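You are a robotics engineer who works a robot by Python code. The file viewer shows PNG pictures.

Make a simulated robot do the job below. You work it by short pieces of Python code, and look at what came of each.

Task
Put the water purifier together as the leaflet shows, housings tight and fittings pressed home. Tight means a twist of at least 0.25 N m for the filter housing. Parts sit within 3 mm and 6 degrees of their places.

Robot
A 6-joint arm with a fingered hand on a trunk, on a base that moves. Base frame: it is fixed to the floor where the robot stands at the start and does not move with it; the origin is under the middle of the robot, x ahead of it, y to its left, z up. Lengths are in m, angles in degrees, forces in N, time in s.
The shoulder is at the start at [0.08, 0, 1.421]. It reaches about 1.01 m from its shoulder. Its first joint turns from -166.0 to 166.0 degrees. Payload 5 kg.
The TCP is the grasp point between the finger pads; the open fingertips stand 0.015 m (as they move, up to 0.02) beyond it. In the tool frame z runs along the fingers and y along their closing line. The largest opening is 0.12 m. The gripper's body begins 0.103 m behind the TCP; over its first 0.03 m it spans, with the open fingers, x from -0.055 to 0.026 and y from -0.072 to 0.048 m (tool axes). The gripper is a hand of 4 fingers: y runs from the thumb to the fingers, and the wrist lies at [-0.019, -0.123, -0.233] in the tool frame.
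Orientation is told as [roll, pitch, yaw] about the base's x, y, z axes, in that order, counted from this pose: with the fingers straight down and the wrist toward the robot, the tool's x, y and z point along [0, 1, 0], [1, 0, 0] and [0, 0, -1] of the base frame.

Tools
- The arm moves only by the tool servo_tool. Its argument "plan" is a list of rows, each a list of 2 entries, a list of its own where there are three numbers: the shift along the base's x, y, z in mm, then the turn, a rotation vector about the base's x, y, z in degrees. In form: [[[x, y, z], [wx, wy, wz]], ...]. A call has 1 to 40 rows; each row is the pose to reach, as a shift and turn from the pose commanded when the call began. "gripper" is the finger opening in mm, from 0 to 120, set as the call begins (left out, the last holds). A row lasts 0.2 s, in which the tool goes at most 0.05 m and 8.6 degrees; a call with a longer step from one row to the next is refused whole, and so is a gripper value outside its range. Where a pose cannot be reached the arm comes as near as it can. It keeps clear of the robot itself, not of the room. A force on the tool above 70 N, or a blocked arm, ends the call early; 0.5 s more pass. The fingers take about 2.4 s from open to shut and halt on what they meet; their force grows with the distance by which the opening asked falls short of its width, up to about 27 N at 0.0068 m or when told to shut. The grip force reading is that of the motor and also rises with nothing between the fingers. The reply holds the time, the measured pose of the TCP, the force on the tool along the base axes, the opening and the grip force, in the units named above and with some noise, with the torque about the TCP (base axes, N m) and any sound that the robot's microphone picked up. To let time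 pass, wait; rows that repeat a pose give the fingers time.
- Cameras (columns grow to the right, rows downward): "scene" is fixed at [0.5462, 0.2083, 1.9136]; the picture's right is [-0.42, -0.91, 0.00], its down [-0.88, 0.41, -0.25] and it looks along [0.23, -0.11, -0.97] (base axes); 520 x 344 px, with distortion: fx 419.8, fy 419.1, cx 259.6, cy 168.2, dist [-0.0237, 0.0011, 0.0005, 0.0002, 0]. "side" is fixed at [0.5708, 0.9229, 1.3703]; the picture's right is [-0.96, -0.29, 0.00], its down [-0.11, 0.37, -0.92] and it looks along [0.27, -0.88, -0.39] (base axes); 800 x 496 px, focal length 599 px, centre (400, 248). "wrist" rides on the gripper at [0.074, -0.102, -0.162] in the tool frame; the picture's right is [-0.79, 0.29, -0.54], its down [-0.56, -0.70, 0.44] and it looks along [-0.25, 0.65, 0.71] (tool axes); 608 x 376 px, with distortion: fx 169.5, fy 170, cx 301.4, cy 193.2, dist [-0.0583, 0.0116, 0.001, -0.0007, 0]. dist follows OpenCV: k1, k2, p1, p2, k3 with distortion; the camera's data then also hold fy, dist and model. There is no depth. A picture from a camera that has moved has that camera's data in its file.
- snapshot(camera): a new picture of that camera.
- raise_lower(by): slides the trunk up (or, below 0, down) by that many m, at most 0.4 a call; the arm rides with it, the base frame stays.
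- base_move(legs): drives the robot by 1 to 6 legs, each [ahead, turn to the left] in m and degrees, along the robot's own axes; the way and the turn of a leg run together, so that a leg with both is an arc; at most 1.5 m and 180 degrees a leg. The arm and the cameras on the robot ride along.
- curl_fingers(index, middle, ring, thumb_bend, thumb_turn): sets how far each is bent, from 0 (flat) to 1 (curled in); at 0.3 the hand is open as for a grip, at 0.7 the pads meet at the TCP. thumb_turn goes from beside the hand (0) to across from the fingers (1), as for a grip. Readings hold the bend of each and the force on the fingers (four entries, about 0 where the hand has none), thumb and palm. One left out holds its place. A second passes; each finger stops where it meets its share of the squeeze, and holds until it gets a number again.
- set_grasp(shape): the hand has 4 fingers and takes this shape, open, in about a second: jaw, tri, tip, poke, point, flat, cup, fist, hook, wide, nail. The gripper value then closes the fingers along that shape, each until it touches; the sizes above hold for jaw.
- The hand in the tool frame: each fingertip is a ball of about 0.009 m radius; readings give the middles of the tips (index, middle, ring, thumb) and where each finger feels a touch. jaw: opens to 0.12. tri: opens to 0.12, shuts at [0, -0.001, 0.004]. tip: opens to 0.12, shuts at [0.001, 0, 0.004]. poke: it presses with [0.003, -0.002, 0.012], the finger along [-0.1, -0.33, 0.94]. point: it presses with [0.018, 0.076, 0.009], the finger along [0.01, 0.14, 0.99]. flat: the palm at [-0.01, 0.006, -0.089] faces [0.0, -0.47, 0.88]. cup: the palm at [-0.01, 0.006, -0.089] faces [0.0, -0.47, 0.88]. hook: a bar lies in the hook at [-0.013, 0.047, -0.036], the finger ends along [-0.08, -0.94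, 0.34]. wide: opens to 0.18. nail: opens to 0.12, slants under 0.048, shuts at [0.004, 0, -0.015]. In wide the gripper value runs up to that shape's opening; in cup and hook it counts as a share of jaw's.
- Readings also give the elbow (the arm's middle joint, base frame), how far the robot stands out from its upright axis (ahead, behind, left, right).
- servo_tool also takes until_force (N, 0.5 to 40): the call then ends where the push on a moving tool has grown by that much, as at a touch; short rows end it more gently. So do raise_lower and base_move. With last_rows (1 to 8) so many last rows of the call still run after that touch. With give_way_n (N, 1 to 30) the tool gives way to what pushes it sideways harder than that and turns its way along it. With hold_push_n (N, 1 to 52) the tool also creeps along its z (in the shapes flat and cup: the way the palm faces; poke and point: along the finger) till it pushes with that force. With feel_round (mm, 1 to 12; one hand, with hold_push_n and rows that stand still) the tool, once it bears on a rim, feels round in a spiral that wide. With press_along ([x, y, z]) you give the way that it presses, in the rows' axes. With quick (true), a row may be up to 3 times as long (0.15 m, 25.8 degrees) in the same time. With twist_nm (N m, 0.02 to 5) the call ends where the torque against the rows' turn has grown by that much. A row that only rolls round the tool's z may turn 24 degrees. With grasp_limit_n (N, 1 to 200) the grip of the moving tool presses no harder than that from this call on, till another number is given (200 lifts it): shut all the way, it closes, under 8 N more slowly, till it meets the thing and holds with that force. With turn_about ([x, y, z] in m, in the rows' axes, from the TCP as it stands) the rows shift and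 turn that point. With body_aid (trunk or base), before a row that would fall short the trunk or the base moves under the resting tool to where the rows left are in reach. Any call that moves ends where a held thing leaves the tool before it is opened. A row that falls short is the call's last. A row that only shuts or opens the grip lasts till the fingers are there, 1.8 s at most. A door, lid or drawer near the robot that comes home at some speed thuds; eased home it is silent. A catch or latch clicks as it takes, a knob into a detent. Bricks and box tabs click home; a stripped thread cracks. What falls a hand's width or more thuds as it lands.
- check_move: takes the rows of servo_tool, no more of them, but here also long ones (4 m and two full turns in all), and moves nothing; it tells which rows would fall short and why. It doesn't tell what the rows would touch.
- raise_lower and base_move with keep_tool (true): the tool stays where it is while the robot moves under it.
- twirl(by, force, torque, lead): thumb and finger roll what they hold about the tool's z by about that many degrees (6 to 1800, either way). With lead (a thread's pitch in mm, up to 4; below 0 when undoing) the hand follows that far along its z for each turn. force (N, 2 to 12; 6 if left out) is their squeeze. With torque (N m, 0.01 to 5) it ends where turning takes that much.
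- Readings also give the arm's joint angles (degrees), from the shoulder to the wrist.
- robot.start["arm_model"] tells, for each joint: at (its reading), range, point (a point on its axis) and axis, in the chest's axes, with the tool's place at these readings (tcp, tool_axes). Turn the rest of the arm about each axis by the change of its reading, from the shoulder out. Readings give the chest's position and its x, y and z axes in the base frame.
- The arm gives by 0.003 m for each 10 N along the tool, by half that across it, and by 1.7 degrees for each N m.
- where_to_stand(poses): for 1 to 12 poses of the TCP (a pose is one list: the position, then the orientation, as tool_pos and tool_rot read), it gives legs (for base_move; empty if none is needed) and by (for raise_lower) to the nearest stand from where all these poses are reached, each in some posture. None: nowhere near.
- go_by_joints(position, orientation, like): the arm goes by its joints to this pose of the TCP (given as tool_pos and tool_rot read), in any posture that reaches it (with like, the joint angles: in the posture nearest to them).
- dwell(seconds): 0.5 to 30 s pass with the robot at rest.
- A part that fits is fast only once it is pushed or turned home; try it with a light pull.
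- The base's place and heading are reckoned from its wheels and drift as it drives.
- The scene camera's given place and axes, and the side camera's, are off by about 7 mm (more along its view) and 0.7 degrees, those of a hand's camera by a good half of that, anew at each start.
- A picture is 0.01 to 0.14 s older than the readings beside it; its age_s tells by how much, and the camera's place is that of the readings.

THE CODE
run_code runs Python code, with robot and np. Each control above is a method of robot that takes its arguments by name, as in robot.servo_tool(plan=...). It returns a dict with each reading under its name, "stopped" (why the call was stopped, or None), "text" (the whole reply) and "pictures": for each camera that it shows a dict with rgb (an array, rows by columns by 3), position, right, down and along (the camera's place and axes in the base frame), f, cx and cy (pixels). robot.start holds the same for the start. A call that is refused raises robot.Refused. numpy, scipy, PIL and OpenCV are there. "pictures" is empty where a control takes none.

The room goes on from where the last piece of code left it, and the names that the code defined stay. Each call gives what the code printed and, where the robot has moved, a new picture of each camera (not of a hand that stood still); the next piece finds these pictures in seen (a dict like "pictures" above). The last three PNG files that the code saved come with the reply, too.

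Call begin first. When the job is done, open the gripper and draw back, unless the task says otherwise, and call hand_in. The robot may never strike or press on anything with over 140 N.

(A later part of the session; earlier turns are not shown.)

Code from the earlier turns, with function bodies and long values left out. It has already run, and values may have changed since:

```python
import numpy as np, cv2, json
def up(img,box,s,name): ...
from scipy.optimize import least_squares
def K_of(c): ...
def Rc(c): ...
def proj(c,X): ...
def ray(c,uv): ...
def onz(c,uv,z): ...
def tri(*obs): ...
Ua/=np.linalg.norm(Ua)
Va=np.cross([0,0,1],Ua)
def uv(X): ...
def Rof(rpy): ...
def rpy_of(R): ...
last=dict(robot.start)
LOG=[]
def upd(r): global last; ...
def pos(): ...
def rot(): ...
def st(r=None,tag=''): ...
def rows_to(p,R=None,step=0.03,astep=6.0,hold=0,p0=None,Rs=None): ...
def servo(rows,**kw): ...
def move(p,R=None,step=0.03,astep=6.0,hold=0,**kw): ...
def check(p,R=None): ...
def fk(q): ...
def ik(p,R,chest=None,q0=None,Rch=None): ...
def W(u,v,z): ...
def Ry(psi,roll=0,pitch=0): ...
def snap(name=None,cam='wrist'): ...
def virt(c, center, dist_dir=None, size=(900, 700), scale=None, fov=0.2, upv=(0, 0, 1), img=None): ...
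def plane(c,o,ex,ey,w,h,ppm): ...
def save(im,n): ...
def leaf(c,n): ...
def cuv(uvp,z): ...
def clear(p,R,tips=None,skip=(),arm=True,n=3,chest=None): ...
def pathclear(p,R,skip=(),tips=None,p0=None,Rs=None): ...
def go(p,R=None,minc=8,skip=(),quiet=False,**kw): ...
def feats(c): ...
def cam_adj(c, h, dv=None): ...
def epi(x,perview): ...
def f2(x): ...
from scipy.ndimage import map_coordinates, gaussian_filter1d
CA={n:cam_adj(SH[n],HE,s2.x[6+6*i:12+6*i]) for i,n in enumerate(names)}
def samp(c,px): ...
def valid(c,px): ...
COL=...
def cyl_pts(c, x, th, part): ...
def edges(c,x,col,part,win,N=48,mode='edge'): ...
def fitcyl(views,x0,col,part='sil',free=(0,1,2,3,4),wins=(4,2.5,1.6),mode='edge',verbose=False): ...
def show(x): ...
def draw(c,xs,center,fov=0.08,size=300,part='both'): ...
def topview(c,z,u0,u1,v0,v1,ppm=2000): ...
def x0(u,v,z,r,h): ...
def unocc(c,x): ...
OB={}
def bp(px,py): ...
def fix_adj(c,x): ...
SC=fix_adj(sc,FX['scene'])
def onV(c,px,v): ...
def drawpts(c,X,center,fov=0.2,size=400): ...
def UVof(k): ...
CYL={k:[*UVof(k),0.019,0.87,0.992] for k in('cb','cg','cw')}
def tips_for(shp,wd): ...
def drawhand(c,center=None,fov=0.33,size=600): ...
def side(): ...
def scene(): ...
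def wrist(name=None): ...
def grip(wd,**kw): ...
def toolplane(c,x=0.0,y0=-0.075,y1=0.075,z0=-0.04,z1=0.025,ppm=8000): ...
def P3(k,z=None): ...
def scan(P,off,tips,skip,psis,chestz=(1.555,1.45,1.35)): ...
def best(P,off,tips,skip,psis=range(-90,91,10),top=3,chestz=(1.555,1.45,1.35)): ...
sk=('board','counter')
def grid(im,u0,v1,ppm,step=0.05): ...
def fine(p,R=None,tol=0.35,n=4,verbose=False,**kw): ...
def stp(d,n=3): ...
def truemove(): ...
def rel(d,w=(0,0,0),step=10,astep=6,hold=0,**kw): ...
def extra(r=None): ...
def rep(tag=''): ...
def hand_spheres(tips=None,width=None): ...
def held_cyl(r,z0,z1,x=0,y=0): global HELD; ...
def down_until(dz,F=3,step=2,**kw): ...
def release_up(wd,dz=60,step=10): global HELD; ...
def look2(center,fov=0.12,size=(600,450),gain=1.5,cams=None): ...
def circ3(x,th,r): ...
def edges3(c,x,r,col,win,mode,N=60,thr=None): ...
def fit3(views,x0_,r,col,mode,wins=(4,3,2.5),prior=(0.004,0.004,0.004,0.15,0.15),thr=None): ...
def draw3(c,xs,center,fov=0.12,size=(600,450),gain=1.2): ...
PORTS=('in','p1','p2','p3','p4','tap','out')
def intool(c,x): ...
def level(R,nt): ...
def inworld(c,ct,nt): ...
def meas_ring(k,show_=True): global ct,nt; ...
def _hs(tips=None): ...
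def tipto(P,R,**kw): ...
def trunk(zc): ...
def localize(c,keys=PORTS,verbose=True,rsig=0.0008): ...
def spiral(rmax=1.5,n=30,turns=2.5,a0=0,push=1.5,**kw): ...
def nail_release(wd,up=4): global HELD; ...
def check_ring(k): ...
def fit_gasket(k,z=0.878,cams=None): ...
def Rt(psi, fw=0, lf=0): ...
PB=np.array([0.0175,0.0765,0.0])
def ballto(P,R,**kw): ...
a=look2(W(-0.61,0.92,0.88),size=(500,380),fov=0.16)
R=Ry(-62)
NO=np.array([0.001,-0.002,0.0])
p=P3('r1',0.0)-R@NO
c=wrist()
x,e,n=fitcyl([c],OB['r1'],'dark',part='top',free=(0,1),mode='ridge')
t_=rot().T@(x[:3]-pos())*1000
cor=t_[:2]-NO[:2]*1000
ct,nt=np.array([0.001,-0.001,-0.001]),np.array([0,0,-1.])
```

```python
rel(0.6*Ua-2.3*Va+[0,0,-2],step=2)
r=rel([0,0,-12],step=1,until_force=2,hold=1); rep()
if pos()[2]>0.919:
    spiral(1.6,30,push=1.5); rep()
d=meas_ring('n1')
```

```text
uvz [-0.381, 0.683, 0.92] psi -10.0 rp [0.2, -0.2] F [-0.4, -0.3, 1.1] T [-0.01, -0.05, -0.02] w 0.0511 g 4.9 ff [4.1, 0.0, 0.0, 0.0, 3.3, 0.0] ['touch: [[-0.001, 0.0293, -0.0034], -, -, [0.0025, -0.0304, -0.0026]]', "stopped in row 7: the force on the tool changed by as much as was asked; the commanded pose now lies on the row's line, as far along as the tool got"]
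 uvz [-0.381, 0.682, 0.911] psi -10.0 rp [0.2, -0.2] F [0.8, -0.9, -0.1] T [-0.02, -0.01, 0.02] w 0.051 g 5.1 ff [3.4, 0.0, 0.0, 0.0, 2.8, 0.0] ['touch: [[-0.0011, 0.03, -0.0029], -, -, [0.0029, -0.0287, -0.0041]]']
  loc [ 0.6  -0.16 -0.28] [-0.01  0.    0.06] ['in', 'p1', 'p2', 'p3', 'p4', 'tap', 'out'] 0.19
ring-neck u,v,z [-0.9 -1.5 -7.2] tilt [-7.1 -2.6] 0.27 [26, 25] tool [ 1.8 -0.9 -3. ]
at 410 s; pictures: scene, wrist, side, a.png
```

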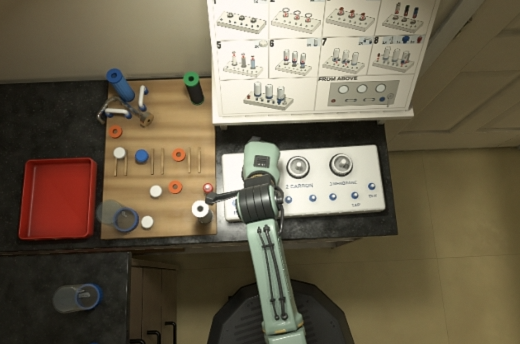

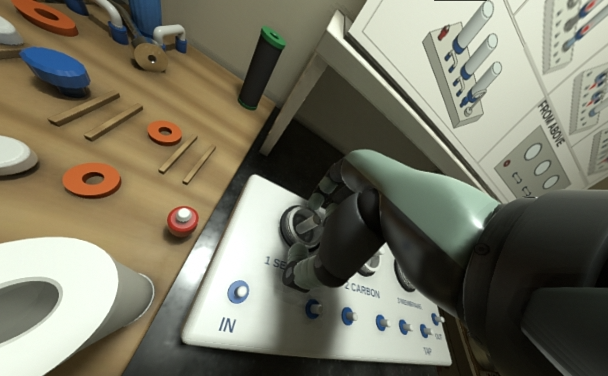

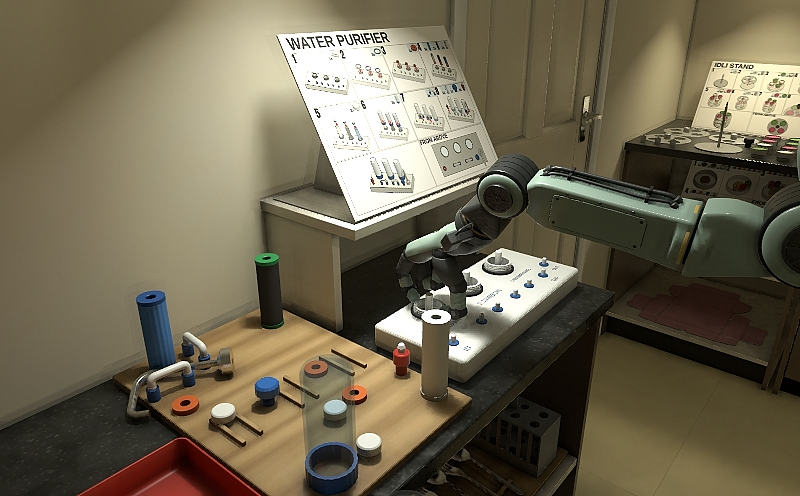

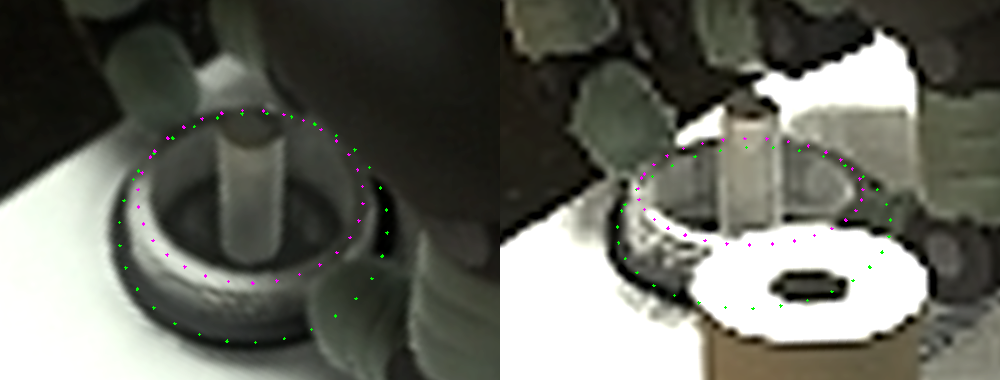

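```python
nail_release(58,4); rep()
rel([0,0,32],step=5)
go(W(-0.35,0.64,0.975),Ry(-15),minc=5,step=0.015,hold=2)
check_ring('n1')
for k in('g1','g2','g3'): print(k); best(P3(k,0.871),(0.003,0,-0.004),tips_for('nail',40),sk+(k,),chestz=(1.55,1.47,1.40))
```

```text
uvz [-0.381, 0.682, 0.914] psi -10.0 rp [0.2, -0.2] F [0.35, 0.2, 0.1] T [0.02, 0.02, 0.0] w 0.0574 g 0.0 ff [0.0, 0.0, 0.1, 0.0, 0.0, 0.1] []
go [-0.35   0.638  0.975] psi -14.7 err [-1.3  0.9  0.3] clr (13, 'shelf') stop None
  loc [ 0.08 -0.21  0.15] [-0.19  0.01  0.11] ['in', 'p1', 'p4', 'tap', 'out', 'n1', 'n2'] 0.19
[-382.2  682.3  906.4] [ 9.2257 -6.6405] 0.4 [50, 30]
g1
    ([(-5, 'u2a'), (0, 'k1'), (3, 'raila')], -10, 1.47)
    ([(-6, 'u2a'), (7, 'spb'), (9, 'k1')], -20, 1.47)
    ([(-8, 'u2b'), (-6, 'k1'), (-4, 'u2a')], 30, 1.47)
g2
    ([(7, 'k2'), (9, 'raild'), (12, 'red')], 60, 1.55)
    ([(4, 'cw'), (15, 'raild'), (18, 'g3')], 10, 1.55)
    ([(4, 'raild'), (11, 'cw'), (13, 'k2')], 50, 1.55)
g3
    ([(7, 'raile'), (8, 'g2'), (15, 'raild')], -20, 1.55)
    ([(6, 'g2'), (14, 'raile'), (21, 'h2')], 0, 1.55)
    ([(6, 'raile'), (11, 'g2'), (27, 'railf')], 10, 1.55)
at 415 s; pictures: scene, wrist, side, a.png
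```

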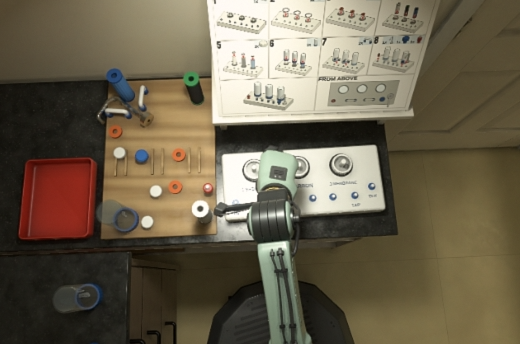

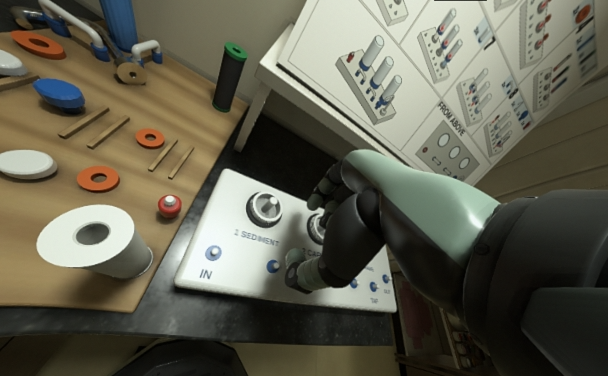

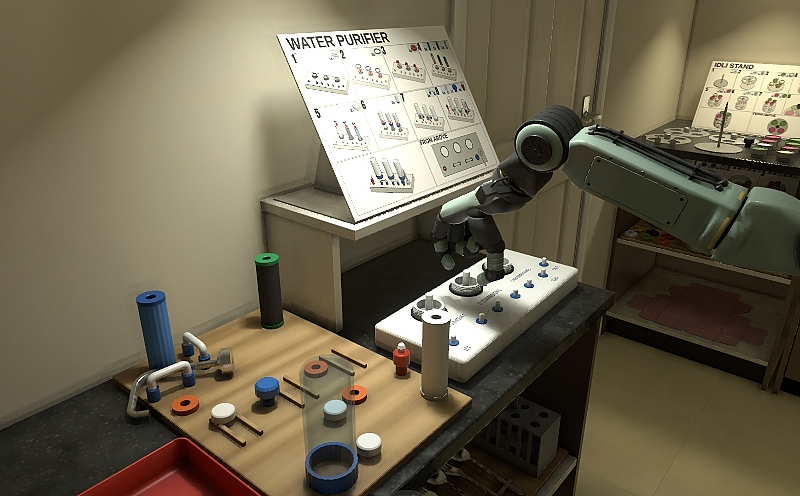

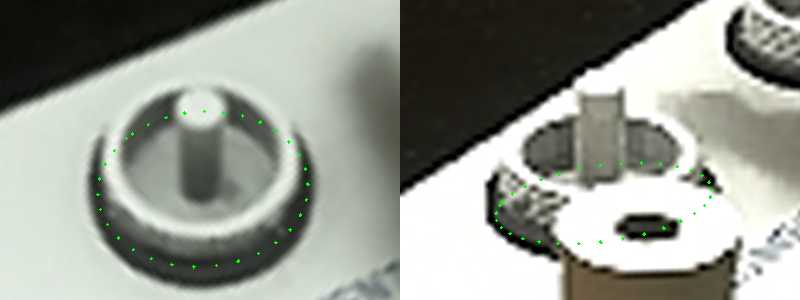

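```python
for k in('n1','n2','n3'): CYL['r'+k]=[*UVof(k),0.030,0.905,0.909]
go(W(-0.42,0.63,1.03),Ry(0),minc=8,gripper=42)
go(W(-0.565,0.67,1.03),Ry(5),minc=8)
GO=np.array([0.003,-0.001,0.0])
def pick_gasket(k,psi):
    R=Ry(psi); p=P3(k,0.0)-R@GO
    go(p+[0,0,0.93],R,minc=4,step=0.02)
    go(p+[0,0,0.888],R,minc=3,step=0.01,hold=2)
    x,t_,c=fit_gasket(k); cor=t_[:2]-GO[:2]*1000; assert np.abs(cor).max()<4
    rel(rot()@np.r_[cor,0])
    down_until(28,2.0,step=1); rep()
    servo([[[0,0,0],[0,0,0]]]*6,hold_push_n=3); rep()
    servo([[[0,0,0],[0,0,0]]]*7,gripper=20,grasp_limit_n=5,hold_push_n=3); rep(); print(last['fingertips'])
    rel([0,0,30],step=4,hold=2); rep(); del CYL[k]
    save(look2(pos()+[0,0,0.005],size=(500,380),fov=0.1),'a.png')
go(W(-0.575,0.72,0.98),Ry(5),minc=8)
pick_gasket('g3',5)
```

```text
go [-0.42  0.63  1.03] psi -0.2 err [ 0.1 -0.2  0. ] clr (41, 'shelf') stop None
go [-0.564  0.67   1.028] psi 4.8 err [-0.5 -0.7 -1.5] clr (34, 'shelf') stop None
go [-0.575  0.72   0.98 ] psi 5.5 err [-0.1  0.1  0. ] clr (55, 'leaf') stop None
go [-0.571  0.747  0.93 ] psi 5.1 err [ 0.2 -0.9 -0.1] clr (47, 'shelf') stop None
go [-0.573  0.746  0.89 ] psi 5.0 err [-0.4  2.   1.7] clr (20, 'g3') stop None
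g3 [-574.1  746.4  878.    17.1    6.5] 0.44 34 tool [ 0.8  0.9 11.7]
 uvz [-0.572, 0.75, 0.867] psi 5.0 rp [-0.4, 0.0] F [0.8, -0.9, 1.3] T [-0.02, -0.01, 0.03] w 0.0417 g 0.1 ff [1.0, 0.0, 0.0, 0.0, 0.1, 0.0] ['touch: [[0.0071, 0.0266, -0.0047], -, -, -]', "stopped in row 25: the force on the tool changed by as much as was asked; the commanded pose now lies on the row's line, as far along as the tool got"]
 uvz [-0.572, 0.75, 0.867] psi 4.9 rp [-0.4, -0.1] F [0.19, -0.32, 2.69] T [-0.01, -0.11, -0.02] w 0.0415 g 0.0 ff [3.1, 0.0, 0.1, 0.0, 0.0, 0.1] ['touch: [[0.0063, 0.025, -0.0048], -, -, -]']
 uvz [-0.572, 0.749, 0.866] psi 5.0 rp [-0.4, 0.0] F [-0.48, -0.31, 2.87] T [0.05, -0.04, -0.01] w 0.0269 g 5.1 ff [7.0, 0.0, 0.0, 0.0, 6.5, 0.0] ['touch: [[0.0049, 0.0166, -0.0109], -, -, [0.0051, -0.0169, -0.013]]']
[[0.0039, 0.022, -0.0153], [-0.0108, -0.0023, -0.0675], [-0.0323, -0.0068, -0.0752], [0.0027, -0.0244, -0.0171]]
 uvz [-0.571, 0.749, 0.895] psi 5.0 rp [-0.4, 0.0] F [0.13, -0.09, 0.18] T [-0.01, 0.01, 0.02] w 0.0264 g 5.3 ff [4.7, 0.0, 0.0, 0.0, 4.2, 0.0] ['touch: [[0.0035, 0.016, -0.0127], -, -, [0.0056, -0.0168, -0.0131]]']
at 434 s; pictures: scene, wrist, side, a.png
```

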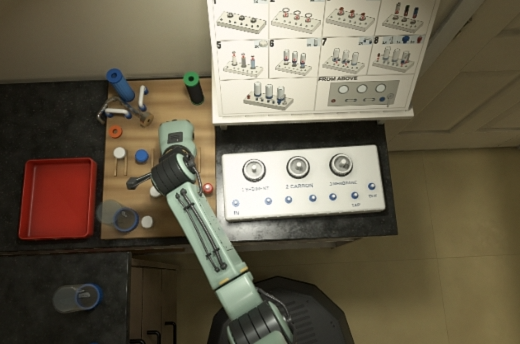

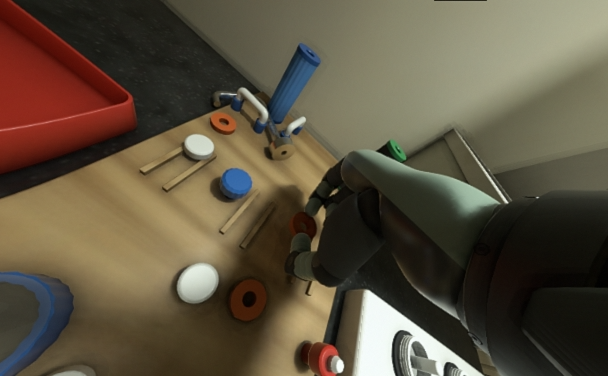

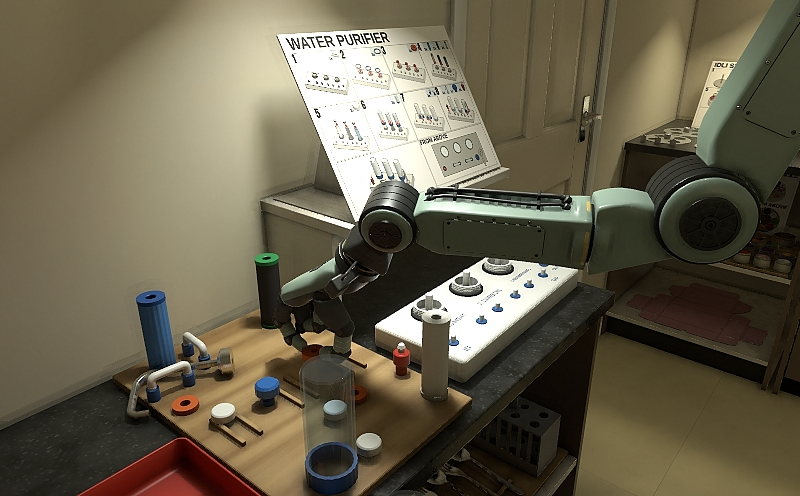

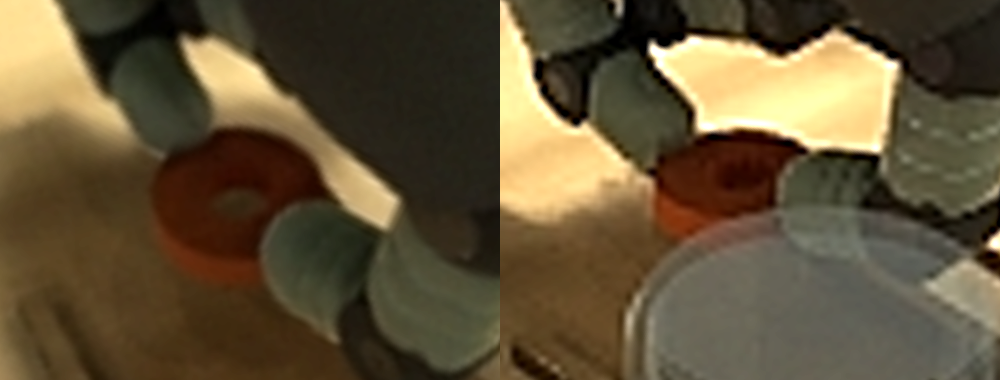

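```python
def cyl3(c,x,th,r,h,part):
    n=np.array([x[3],x[4],1.]); n/=np.linalg.norm(n); a=np.cross([0,1,0],n); a/=np.linalg.norm(a); b=np.cross(n,a)
    e=np.outer(np.cos(th),a)+np.outer(np.sin(th),b); near=(e@(c['position']-x[:3])-r)>0
    if (c['position']-x[:3])@n<0: near=near*0
    z=np.where(near,-h,0.) if part!='top' else 0*th
    return x[:3]+r*e+np.outer(z,n),e,np.cross(n,e),near
def handmask(c,X):
    # True where the ray from the camera to X is blocked by the hand model
    S=_hs(); C=S[:,:3]@c.get('tR',rot()).T+c.get('tp',pos()); o=c['position']; d=X-o; L=np.linalg.norm(d,axis=1); d=d/L[:,None]
    t=(C-o)@d.T; dist2=((C-o)**2).sum(1)[:,None]-t*t
    keep=(np.linalg.norm(C-o,axis=1)>0.075)&(S[:,3]<0.025)
    return (((dist2<(S[:,3:4]+0.0025)**2)&(t<L[None]+0.006)&(t>0))[keep]).any(0)
def edgesC(c,x,r,h,col,win,part='sil',N=72,thr=0.0,occl=True,mode='edge'):
    th=np.arange(N)*2*np.pi/N; X,e,tg,near=cyl3(c,x,th,r,h,part); p=proj(c,X); t=proj(c,X+1e-4*tg)-p; t/=np.linalg.norm(t,axis=1,keepdims=True)
    nn=np.c_[t[:,1],-t[:,0]]; nn*=np.sign((nn*(proj(c,X+1e-4*e)-p)).sum(1))[:,None]
    s=np.arange(-win-1,win+1.01,0.2); v=COL[col](samp(c,p[:,None]+s[None,:,None]*nn[:,None]))
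    g=-gaussian_filter1d(v,3,axis=1,order=1)*5
    if mode=='abs': g=np.abs(g)
    j=g[:,5:-5].argmax(1)+5; gm=g[np.arange(N),j]; ok=(j>5)&(j<len(s)-6)&valid(c,p)
    if part=='far': ok&=~near
    if part=='near': ok&=near
    if occl: ok&=~handmask(c,X)
    if ok.sum()>3: ok&=gm>max(thr,0.35*np.percentile(gm[ok],80))
    return th[ok],(p+s[j][:,None]*nn)[ok],nn[ok]
def fitC(views,x0_,r,h,col,part='sil',wins=(3.5,2.4,1.6),prior=(.002,.002,.002,.05,.05),thr=0.0,occl=True,mode='edge'):
    x=np.array(x0_,float); xi=x.copy()
    for win in wins:
        E=[(c,edgesC(c,x,r,h,col,win,part,thr=thr,occl=occl,mode=mode)) for c in views]
        f=lambda y:np.concatenate([((proj(c,cyl3(c,y,e[0],r,h,part)[0])-e[1])*e[2]).sum(1) for c,e in E if len(e[0])]+[(y-xi)/np.array(prior)*0.5])
        s=least_squares(f,x,loss='soft_l1',f_scale=0.25,x_scale=[.001,.001,.001,.03,.03]); x=s.x
    return x,round(float(np.median(np.abs(s.fun))),2),[len(e[0]) for c,e in E]
def lower(x,dz):
    n=np.array([x[3],x[4],1.]); n/=np.linalg.norm(n); return np.r_[x[:3]-dz*n,x[3:]]
def tiltuv(x): return np.round([np.degrees(x[3:]@Ua[:2]),np.degrees(x[3:]@Va[:2])],1)
def duv(d): return np.round([d@Ua*1e3,d@Va*1e3,d[2]*1e3],1)
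# spigot tops from earlier views
for k,vs in (('n1',('c0','c4','c5','c9')),('n2',('c0','c5','c9')),('n3',('c1','l2'))):
    x,e,n=fitcyl([CA[v] for v in vs]+[SC],np.r_[OB[k][:2],0.939,0.005,0],'bright',part='top',free=(0,1,2,3),wins=(2,1.6,1.6)); print('spigot',k,show(x),e,n)
HELD=[(0.004,0,-0.008,0.006)]+[(0.004+0.013*np.cos(a),0.013*np.sin(a),-0.008,0.004) for a in np.arange(8)*np.pi/4]
go(W(-0.565,0.70,1.01),Ry(5),minc=8,step=0.02)
go(W(-0.54,0.65,1.03),Ry(0),minc=8)
go(W(-0.40,0.63,1.02),Ry(0),minc=8)
go(W(-0.18,0.65,0.965),Ry(-10),minc=8)
ct,nt=np.array([0.0035,-0.0005,-0.0122]),np.array([0,0,-1.])
go(P3('n3',0.955)-Ry(-10)@ct,Ry(-10),minc=3,step=0.01,hold=2)
def meas_g(k,show_=True,prior=(.0015,.0015,.001,.04,.04)):
    global ct,nt
    c=localize(wrist(),PORTS+tuple(q for q in('n1','n2','n3') if q!=k)); s_=side(); s_['tp'],s_['tR']=c['tp'],c['tR']
    x,e,n=fitC([c,s_],inworld(c,ct,nt),0.0170,0.0065,'orange',prior=prior,thr=0.02); ct,nt=intool(c,x); d=x[:3]-P3(k,0.94)
    print('gasket top - spigot top',duv(d),'tilt',tiltuv(x),e,n,'tool',np.round(ct*1000,1))
    if show_: save(np.hstack([draw3(cc,[(x,0.017),(lower(x,0.0065),0.017),(x,0.006),(np.r_[P3(k,0.94),0,0],0.005)],P3(k,0.94),fov=0.08,size=(500,420)) for cc in(c,s_)]),'a.png')
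    return d
d=meas_g('n3')
```

```text
spigot n1 [-382.2  683.   939.6    5.7    0. ] 0.19 217
spigot n2 [-272.9  683.   939.7    5.5    0. ] 0.2 173
spigot n3 [-162.6  683.7  938.9    5.5    0. ] 0.2 144
go [-0.564  0.7    1.01 ] psi 4.9 err [-0.  -0.9 -0.4] clr (27, 'board') stop None
go [-0.54   0.65   1.031] psi 0.1 err [0.3 0.3 0.6] clr (46, 'shelf') stop None
go [-0.401  0.629  1.017] psi 0.2 err [-0.8  1.4 -2.6] clr (41, 'cw') stop None
STOPPED stopped in row 3: the held thing left the tool; the commanded pose is now the measured one
go [-0.366  0.632  1.007] psi -1.7 err [ 52.2 179.4  42.4] clr (34, 'sn3') stop stopped in row 3: the held thing left the tool; the commanded pose is now the measured one
go [-0.158  0.684  0.944] psi -9.6 err [ 0.1 -0.9  1.1] clr (5, 'sn3') stop None
  loc [0.41 0.48 0.87] [-0.   -0.01  0.  ] ['p1', 'p2', 'p3', 'p4', 'tap', 'out', 'n1', 'n2'] 0.19
gasket top - spigot top [-0.1  0.6 16.7] tilt [-0.3  0.1] 0.13 [0, 3] tool [  3.8  -0.6 -11.9]
at 444 s; pictures: scene, wrist, side, a.png
```

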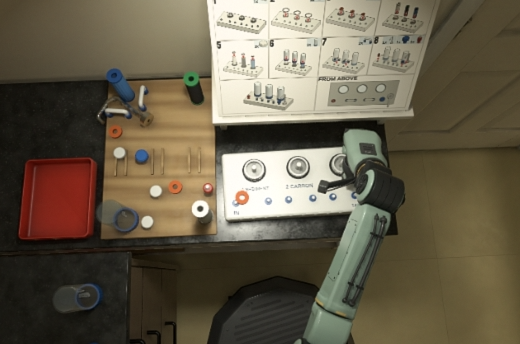

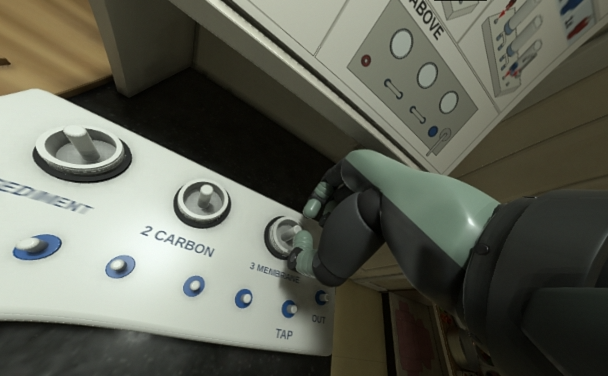

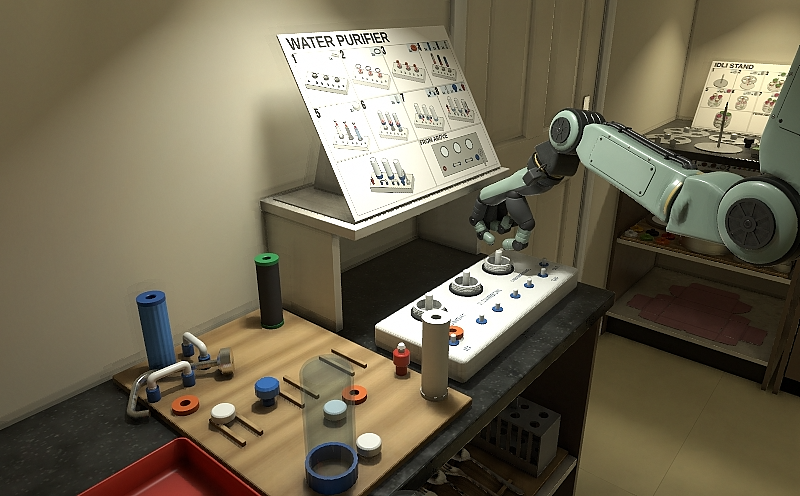

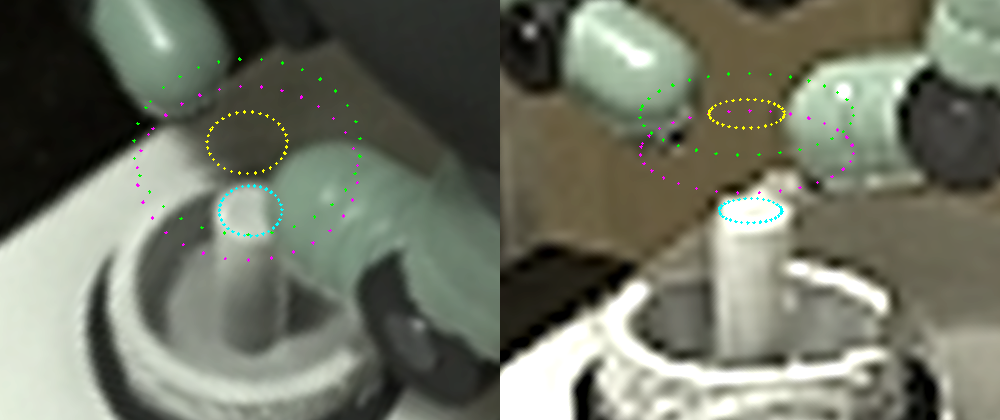

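```python
HELD=[]
for l in LOG[-8:]: print(l['clock'],l['width'],l['grip_force'],l['finger forces'],extra(l),l['fingertips'][0],l['fingertips'][3])
go(W(-0.19,0.64,0.985),Ry(-10),minc=3,step=0.015)
go(W(-0.34,0.62,0.99),Ry(-10),minc=8,hold=2)
c=localize(wrist(),PORTS[1:]+('n1','n2')); S_=scene()
x,e,n=fitcyl([c,S_],np.r_[onz(S_,(242,197.5),0.912),0.0171,0.0065],'orange',free=(0,1,2)); print(show(x),e,n); OB['g3']=x
save(np.hstack([draw(cc,[x],x[:3],fov=0.12,size=400) for cc in (c,S_,side())]),'a.png')
```

```text
429.1 0.0415 0.0 [3.1, 0.0, 0.1, 0.0, 0.0, 0.1] ['touch: [[0.0063, 0.025, -0.0048], -, -, -]'] [0.0025, 0.0297, -0.0153] [0.003, -0.0308, -0.0158]
431.4 0.0269 5.1 [7.0, 0.0, 0.0, 0.0, 6.5, 0.0] ['touch: [[0.0049, 0.0166, -0.0109], -, -, [0.0051, -0.0169, -0.013]]'] [0.0039, 0.022, -0.0153] [0.0027, -0.0244, -0.0171]
433.5 0.0264 5.3 [4.7, 0.0, 0.0, 0.0, 4.2, 0.0] ['touch: [[0.0035, 0.016, -0.0127], -, -, [0.0056, -0.0168, -0.0131]]'] [0.0039, 0.022, -0.0153] [0.0048, -0.024, -0.0173]
435.4 0.0264 4.4 [4.6, 0.0, 0.0, 0.1, 4.3, 0.1] ['touch: [[0.0023, 0.0168, -0.012], -, -, [0.0049, -0.0166, -0.0126]]'] [0.0039, 0.022, -0.0153] [0.0048, -0.024, -0.0173]
436.3 0.0264 5.6 [4.7, 0.0, 0.0, 0.0, 4.3, 0.0] ['touch: [[0.0026, 0.0159, -0.0117], -, -, [0.0058, -0.0172, -0.0122]]'] [0.0039, 0.022, -0.0153] [0.0048, -0.024, -0.0173]
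437.7 0.0261 5.0 [4.4, 0.0, 0.0, 0.0, 3.8, 0.0] ['touch: [[0.0017, 0.0153, -0.0113], -, -, [0.0048, -0.0189, -0.0122]]'] [0.0039, 0.022, -0.0153] [0.0034, -0.0248, -0.0164]
438.6 0.0192 5.4 [0.0, 0.0, 0.0, 0.0, 0.1, 0.0] ['heard: thud', 'stopped in row 3: the held thing left the tool; the commanded pose is now the measured one'] [0.0042, 0.0171, -0.0154] [0.0037, -0.0203, -0.0173]
444.0 0.02 0.0 [0.0, 0.1, 0.1, 0.0, 0.1, 0.0] [] [0.0039, 0.0202, -0.0141] [0.0037, -0.0203, -0.0173]
go [-0.19   0.64   0.984] psi -10.1 err [ 0.2 -0.2 -0.7] clr (13, 'shelf') stop None
go [-0.338  0.62   0.992] psi -10.1 err [-0.6 -1.7  1.5] clr (46, 'shelf') stop None
  loc [-0.51  0.98  0.  ] [-0.02  0.01  0.05] ['p1', 'tap', 'out', 'n1', 'n2'] 0.17
[-415.6  618.7  903.1   17.1    6.5] 0.23 94
at 447 s; pictures: scene, wrist, side, a.png
```

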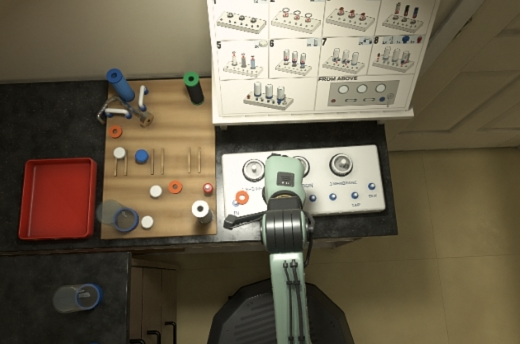

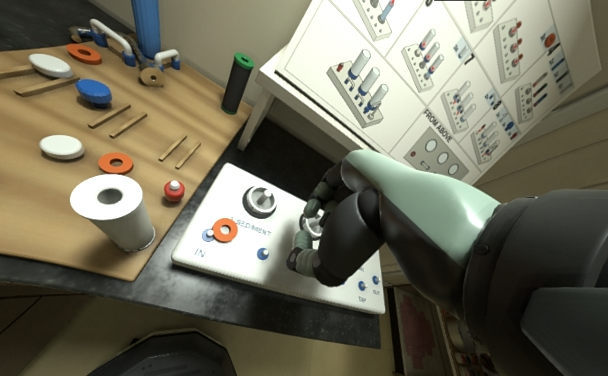

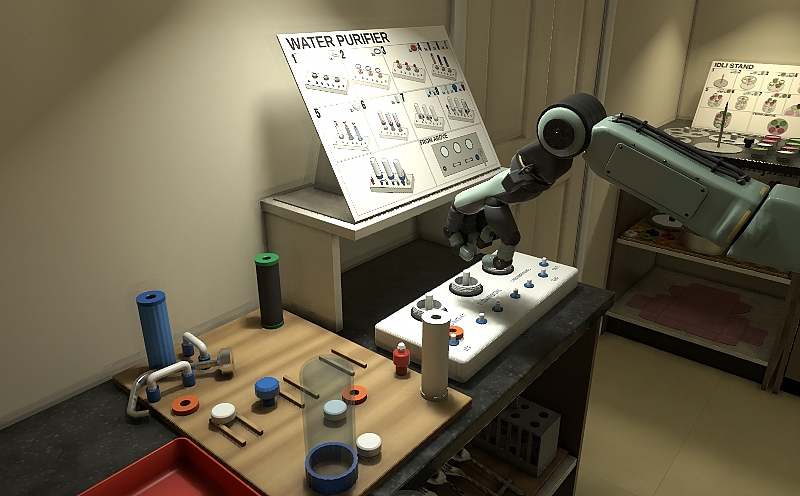

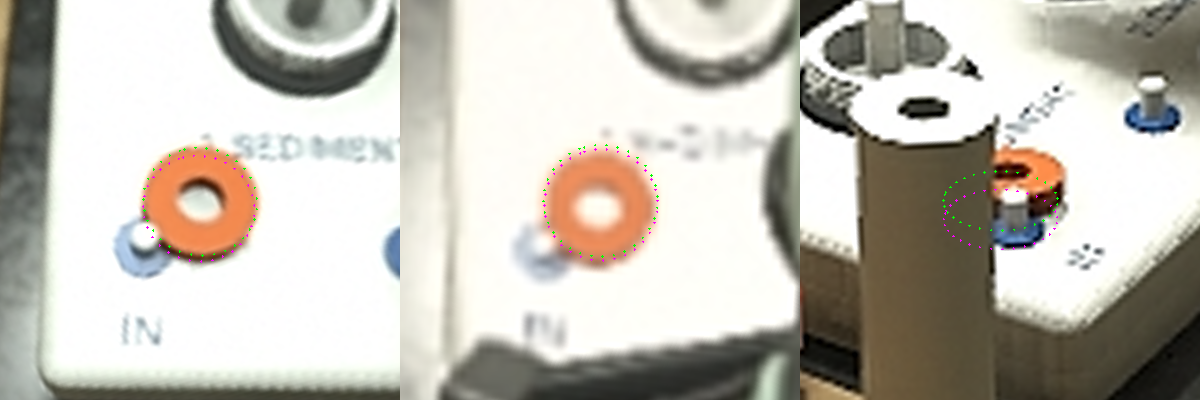

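```python
for k in PORTS: CYL['pin_'+k]=[*UVof(k),0.004,0.905,0.916]
x,e,n=fitcyl([c,S_],np.r_[OB['g3'][:2],0.912,0.0171,0.0065],'orange',free=(0,1)); print(show(x),e,n); OB['g3']=x
best(P3('g3',0.905),(0.003,0,-0.004),tips_for('nail',40),('pbase','counter'),range(-20,71,10),chestz=(1.55,))
grip(42)
R=Ry(35); GO=np.array([0.0035,-0.001,0]); p=P3('g3',0.0)-R@GO
go(p+[0,0,0.96],R,minc=4,step=0.02)
go(p+[0,0,0.918],R,minc=3,step=0.01,hold=2)
c=localize(wrist(),PORTS[1:]); print('loc-based gasket in tool',c['tR'].T@(P3('g3')-c['tp'])*1000)
x,e,n=fitC([c],np.r_[P3('g3'),0,0],0.017,0.0065,'orange',prior=(.002,.002,.0001,.002,.002)); print(show(x)[:3],e,n,'tool',c['tR'].T@(x[:3]-c['tp'])*1000)
save(np.hstack([draw3(cc,[(x,0.017),(lower(x,0.0065),0.017),(x,0.0065)],x[:3],fov=0.1,size=(500,420)) for cc in(c,side())]),'a.png'); print(last['fingertips'])
```

```text
[-416.7  615.2  912.    17.1    6.5] 0.43 92
    ([(14, 'n1'), (17, 'pin_p1'), (19, 'pin_in')], 50, 1.55)
    ([(10, 'n1'), (14, 'sn1'), (21, 'rn1')], 40, 1.55)
    ([(8, 'sn1'), (9, 'n1'), (11, 'rn1')], 10, 1.55)
go [-0.417  0.618  0.959] psi 35.0 err [ 1.2  2.2 -1.3] clr (47, 'sn1') stop None
go [-0.414  0.618  0.919] psi 35.0 err [ 0.2 -0.4  1.4] clr (17, 'sn1') stop None
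  loc [-0.1  -0.45  0.26] [-0.01  0.    0.02] ['p1', 'p2', 'p3'] 0.18
loc-based gasket in tool [ 4.3229 -0.8459  7.6735]
[-415.9  616.2  912. ] 0.35 [50] tool [ 3.0701 -0.485   7.6928]
[[0.0031, 0.0302, -0.0137], [-0.0111, -0.0057, -0.0553], [-0.0334, -0.008, -0.0647], [0.0033, -0.0304, -0.016]]
at 452 s; pictures: scene, wrist, side, a.png
```

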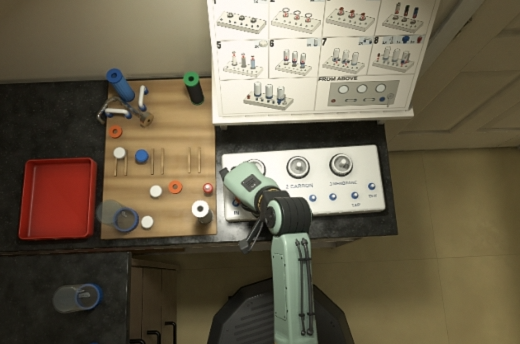

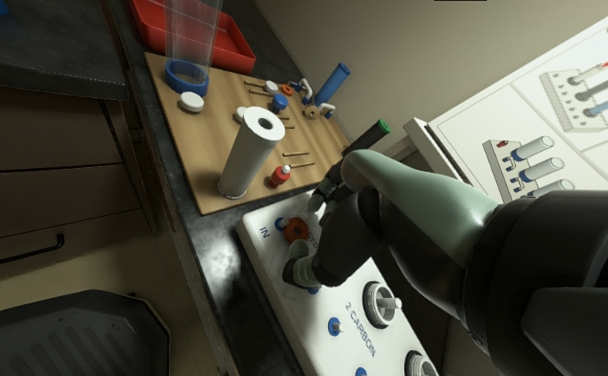

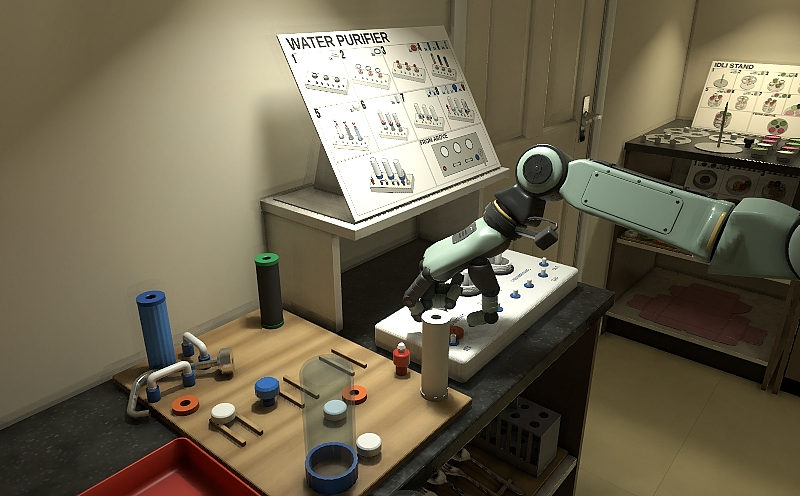

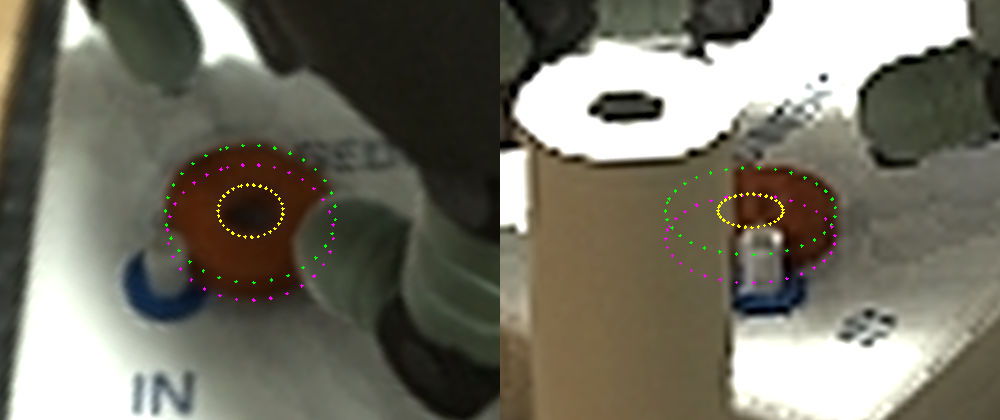

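```python
down_until(24,2.0,step=1); rep()
servo([[[0,0,0],[0,0,0]]]*6,hold_push_n=4)
servo([[[0,0,0],[0,0,0]]]*9,gripper=20,grasp_limit_n=2,hold_push_n=4); rep()
rel([0,0,5.5],step=2); rep()
ims=[]
for i in range(6):
    upd(robot.dwell(seconds=1.5)); print(last['clock'],last['width'],last['finger forces'],extra())
    if i in(0,5): ims.append(look2(P3('g3'),size=(400,300),fov=0.08))
    if not extra(): break
save(np.vstack(ims),'a.png')
```

```text
uvz [-0.415, 0.618, 0.901] psi 35.0 rp [0.1, 0.1] F [0.9, -0.3, -0.2] T [0.03, 0.03, 0.0] w 0.0421 g 0.0 ff [0.1, 0.1, 0.0, 0.1, 0.1, 0.0] ["stopped in row 20: the force on the tool changed by as much as was asked; the commanded pose now lies on the row's line, as far along as the tool got"]
 uvz [-0.413, 0.619, 0.899] psi 35.2 rp [0.0, 0.0] F [0.94, -0.28, 3.69] T [0.03, 0.0, -0.05] w 0.0314 g 1.9 ff [3.5, 0.0, 0.0, 0.0, 1.5, 0.1] ['touch: [[0.0065, 0.0182, -0.009], -, -, [0.003, -0.0201, -0.0121]]']
 uvz [-0.414, 0.62, 0.903] psi 35.0 rp [-0.1, 0.2] F [-0.1, 1.0, 0.3] T [0.01, -0.01, 0.01] w 0.0306 g 1.9 ff [0.6, 0.0, 0.1, 0.0, 0.8, 0.0] ['touch: [[0.0028, 0.0163, -0.0149], -, -, [0.0043, -0.0166, -0.0163]]']
462.7 0.0306 [0.7, 0.1, 0.1, 0.1, 0.7, 0.1] ['touch: [[0.0016, 0.0162, -0.0143], -, -, [0.0032, -0.0157, -0.0148]]']
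464.2 0.0306 [0.6, 0.0, 0.1, 0.0, 0.8, 0.0] ['touch: [[0.0017, 0.0151, -0.0145], -, -, [0.0035, -0.0156, -0.0157]]']
465.7 0.0306 [0.7, 0.1, 0.0, 0.0, 0.7, 0.1] ['touch: [[0.0026, 0.0161, -0.015], -, -, [0.0033, -0.0157, -0.0168]]']
467.2 0.0306 [0.7, 0.1, 0.1, 0.0, 0.7, 0.0] ['touch: [[0.0024, 0.0158, -0.0151], -, -, [0.0035, -0.0156, -0.0158]]']
468.7 0.0306 [0.7, 0.1, 0.0, 0.0, 0.7, 0.0] ['touch: [[0.0021, 0.016, -0.0156], -, -, [0.0041, -0.0167, -0.0158]]']
470.2 0.0306 [0.7, 0.0, 0.0, 0.1, 0.7, 0.0] ['touch: [[0.0024, 0.0166, -0.0153], -, -, [0.0036, -0.0166, -0.016]]']
at 470 s; pictures: scene, wrist, side, a.png
```

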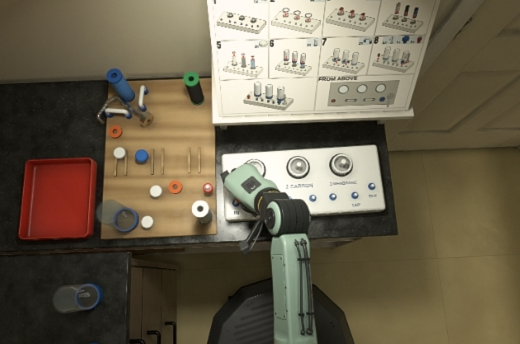

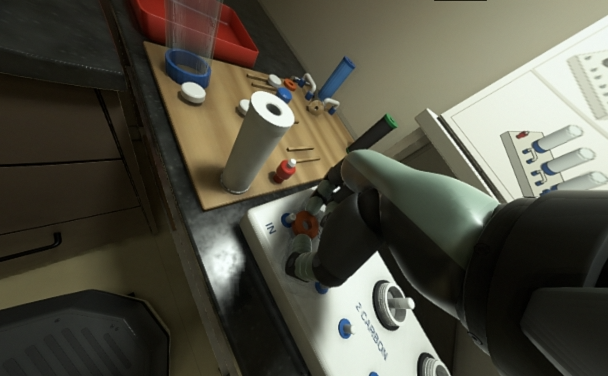

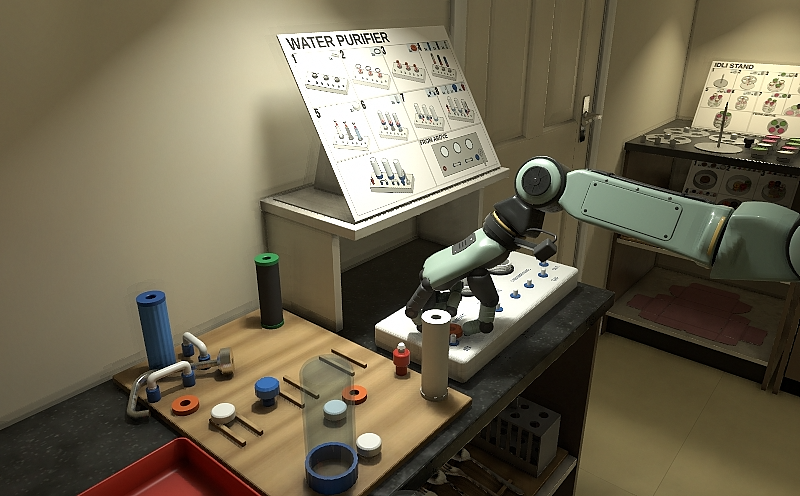

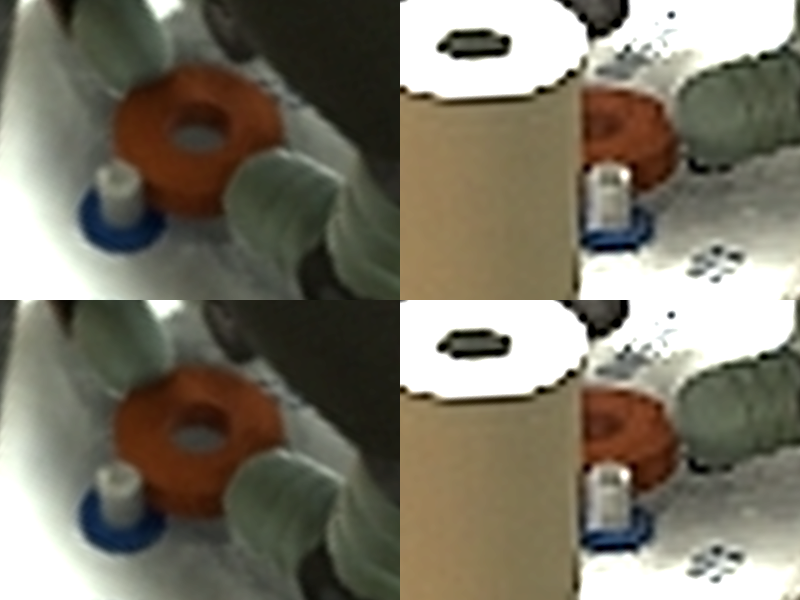

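```python
_go=go
def go(*a,**kw):
    r=_go(*a,**kw)
    if r['stopped'] and 'left the tool' in r['stopped']: raise Exception('dropped')
    return r
ct,nt=np.array([0.003,-0.0002,-0.017]),np.array([0,0,-1.])
HELD=[(0.003+0.013*np.cos(a),0.013*np.sin(a),-0.013,0.004) for a in np.arange(8)*np.pi/4]
rel([0,0,35],step=6)
go(W(-0.20,0.635,0.945),Ry(-10),minc=5,step=0.015); print(extra())
go(P3('n3',0.960)-Ry(-10)@ct,Ry(-10),minc=3,step=0.01,hold=2); print(extra())
d=meas_g('n3',prior=(.0015,.0015,.002,.06,.06))
```

```text
go [-0.198  0.635  0.945] psi -10.0 err [-1.  -1.4 -0.1] clr (14, 'sn2') stop None
['touch: [[0.0016, 0.0161, -0.0153], -, -, [0.004, -0.0155, -0.0154]]']
go [-0.162  0.685  0.943] psi -9.8 err [2.  1.4 0.4] clr (11, 'sn3') stop None
['touch: [[0.0019, 0.0161, -0.0148], -, -, [0.0041, -0.0163, -0.0145]]']
  loc [ 0.11 -0.33 -0.38] [-0.1   0.01  0.05] ['p1', 'p2', 'p3', 'p4', 'tap', 'out', 'n1', 'n2'] 0.19
gasket top - spigot top [-1.8  2.  14.7] tilt [-0.2  5. ] 0.32 [37, 38] tool [  3.1   0.3 -11.7]
at 477 s; pictures: scene, wrist, side, a.png
```

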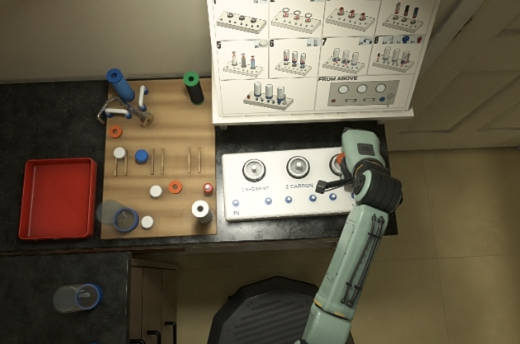

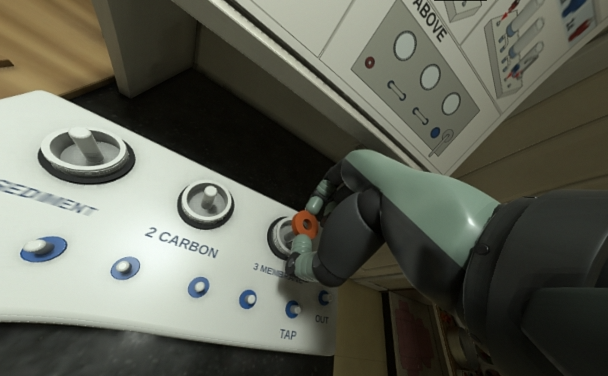

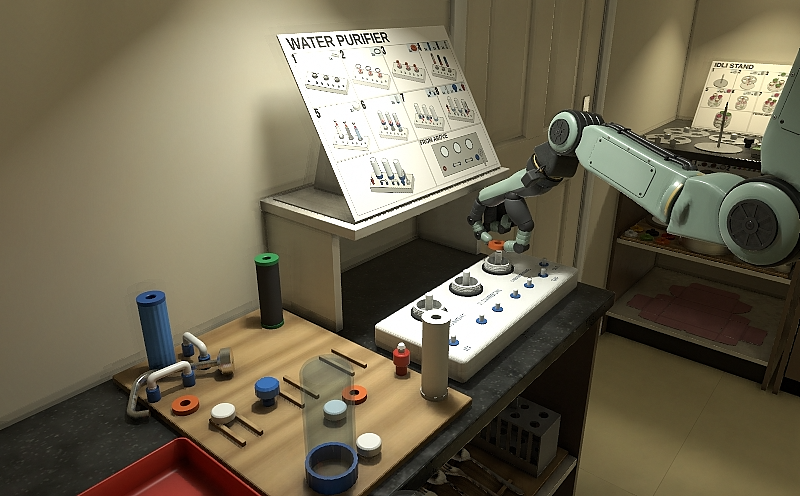

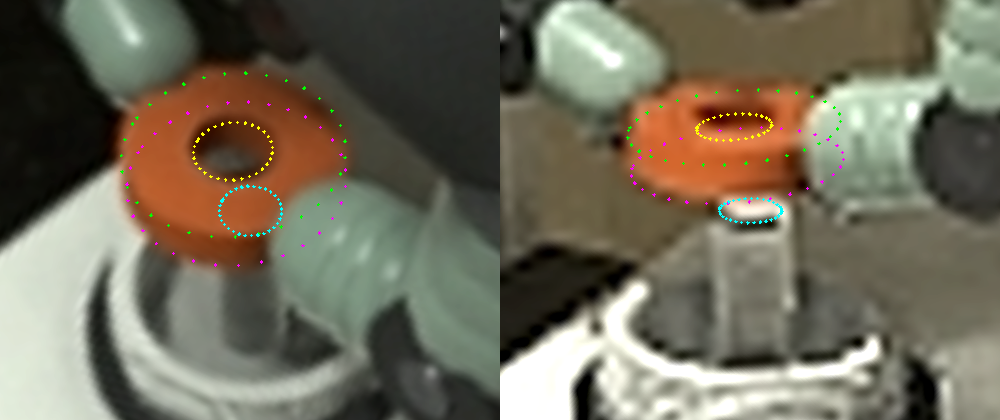

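```python
def meas_g(k,show_=True,prior=(.0015,.0015,.002,.06,.06)):
    global ct,nt
    c=localize(wrist(),PORTS+tuple(q for q in('n1','n2','n3') if q!=k)); s_=side(); s_['tp'],s_['tR']=c['tp'],c['tR']
    x,e,n=fitC([c,s_],inworld(c,ct,nt),0.0174,0.008,'orange',prior=prior,thr=0.02); ct,nt=intool(c,x); d=lower(x,0.008)[:3]-P3(k,0.94)
    print('gasket bottom - spigot top',duv(d),'tilt',tiltuv(x),e,n,'tool',np.round(ct*1000,1))
    if show_: save(np.hstack([draw3(cc,[(x,0.0174),(lower(x,0.008),0.0174),(x,0.0062),(np.r_[P3(k,0.94),0,0],0.005)],P3(k,0.94),fov=0.08,size=(500,420)) for cc in(c,s_)]),'a.png')
    return d
ct[2]=-0.0135
d=meas_g('n3',False)
rel(np.r_[-d[:2]*1000,3-d[2]*1000],step=2,hold=2)
d=meas_g('n3')
```

```text
loc [ 0.13 -0.38 -0.35] [-0.03  0.    0.06] ['p1', 'p2', 'p3', 'p4', 'tap', 'out', 'n2'] 0.2
gasket bottom - spigot top [-1.6  1.8  6.5] tilt [7.2 6. ] 0.41 [38, 40] tool [  2.1   1.  -11.4]
  loc [0.99 0.87 0.08] [-0.1   0.    0.02] ['p1', 'p2', 'p3', 'p4', 'tap', 'out', 'n1', 'n2'] 0.2
gasket bottom - spigot top [1.5 0.4 2.7] tilt [5.9 3.4] 0.34 [41, 39] tool [  0.7   0.7 -10.1]
at 478 s; pictures: scene, wrist, side, a.png
```

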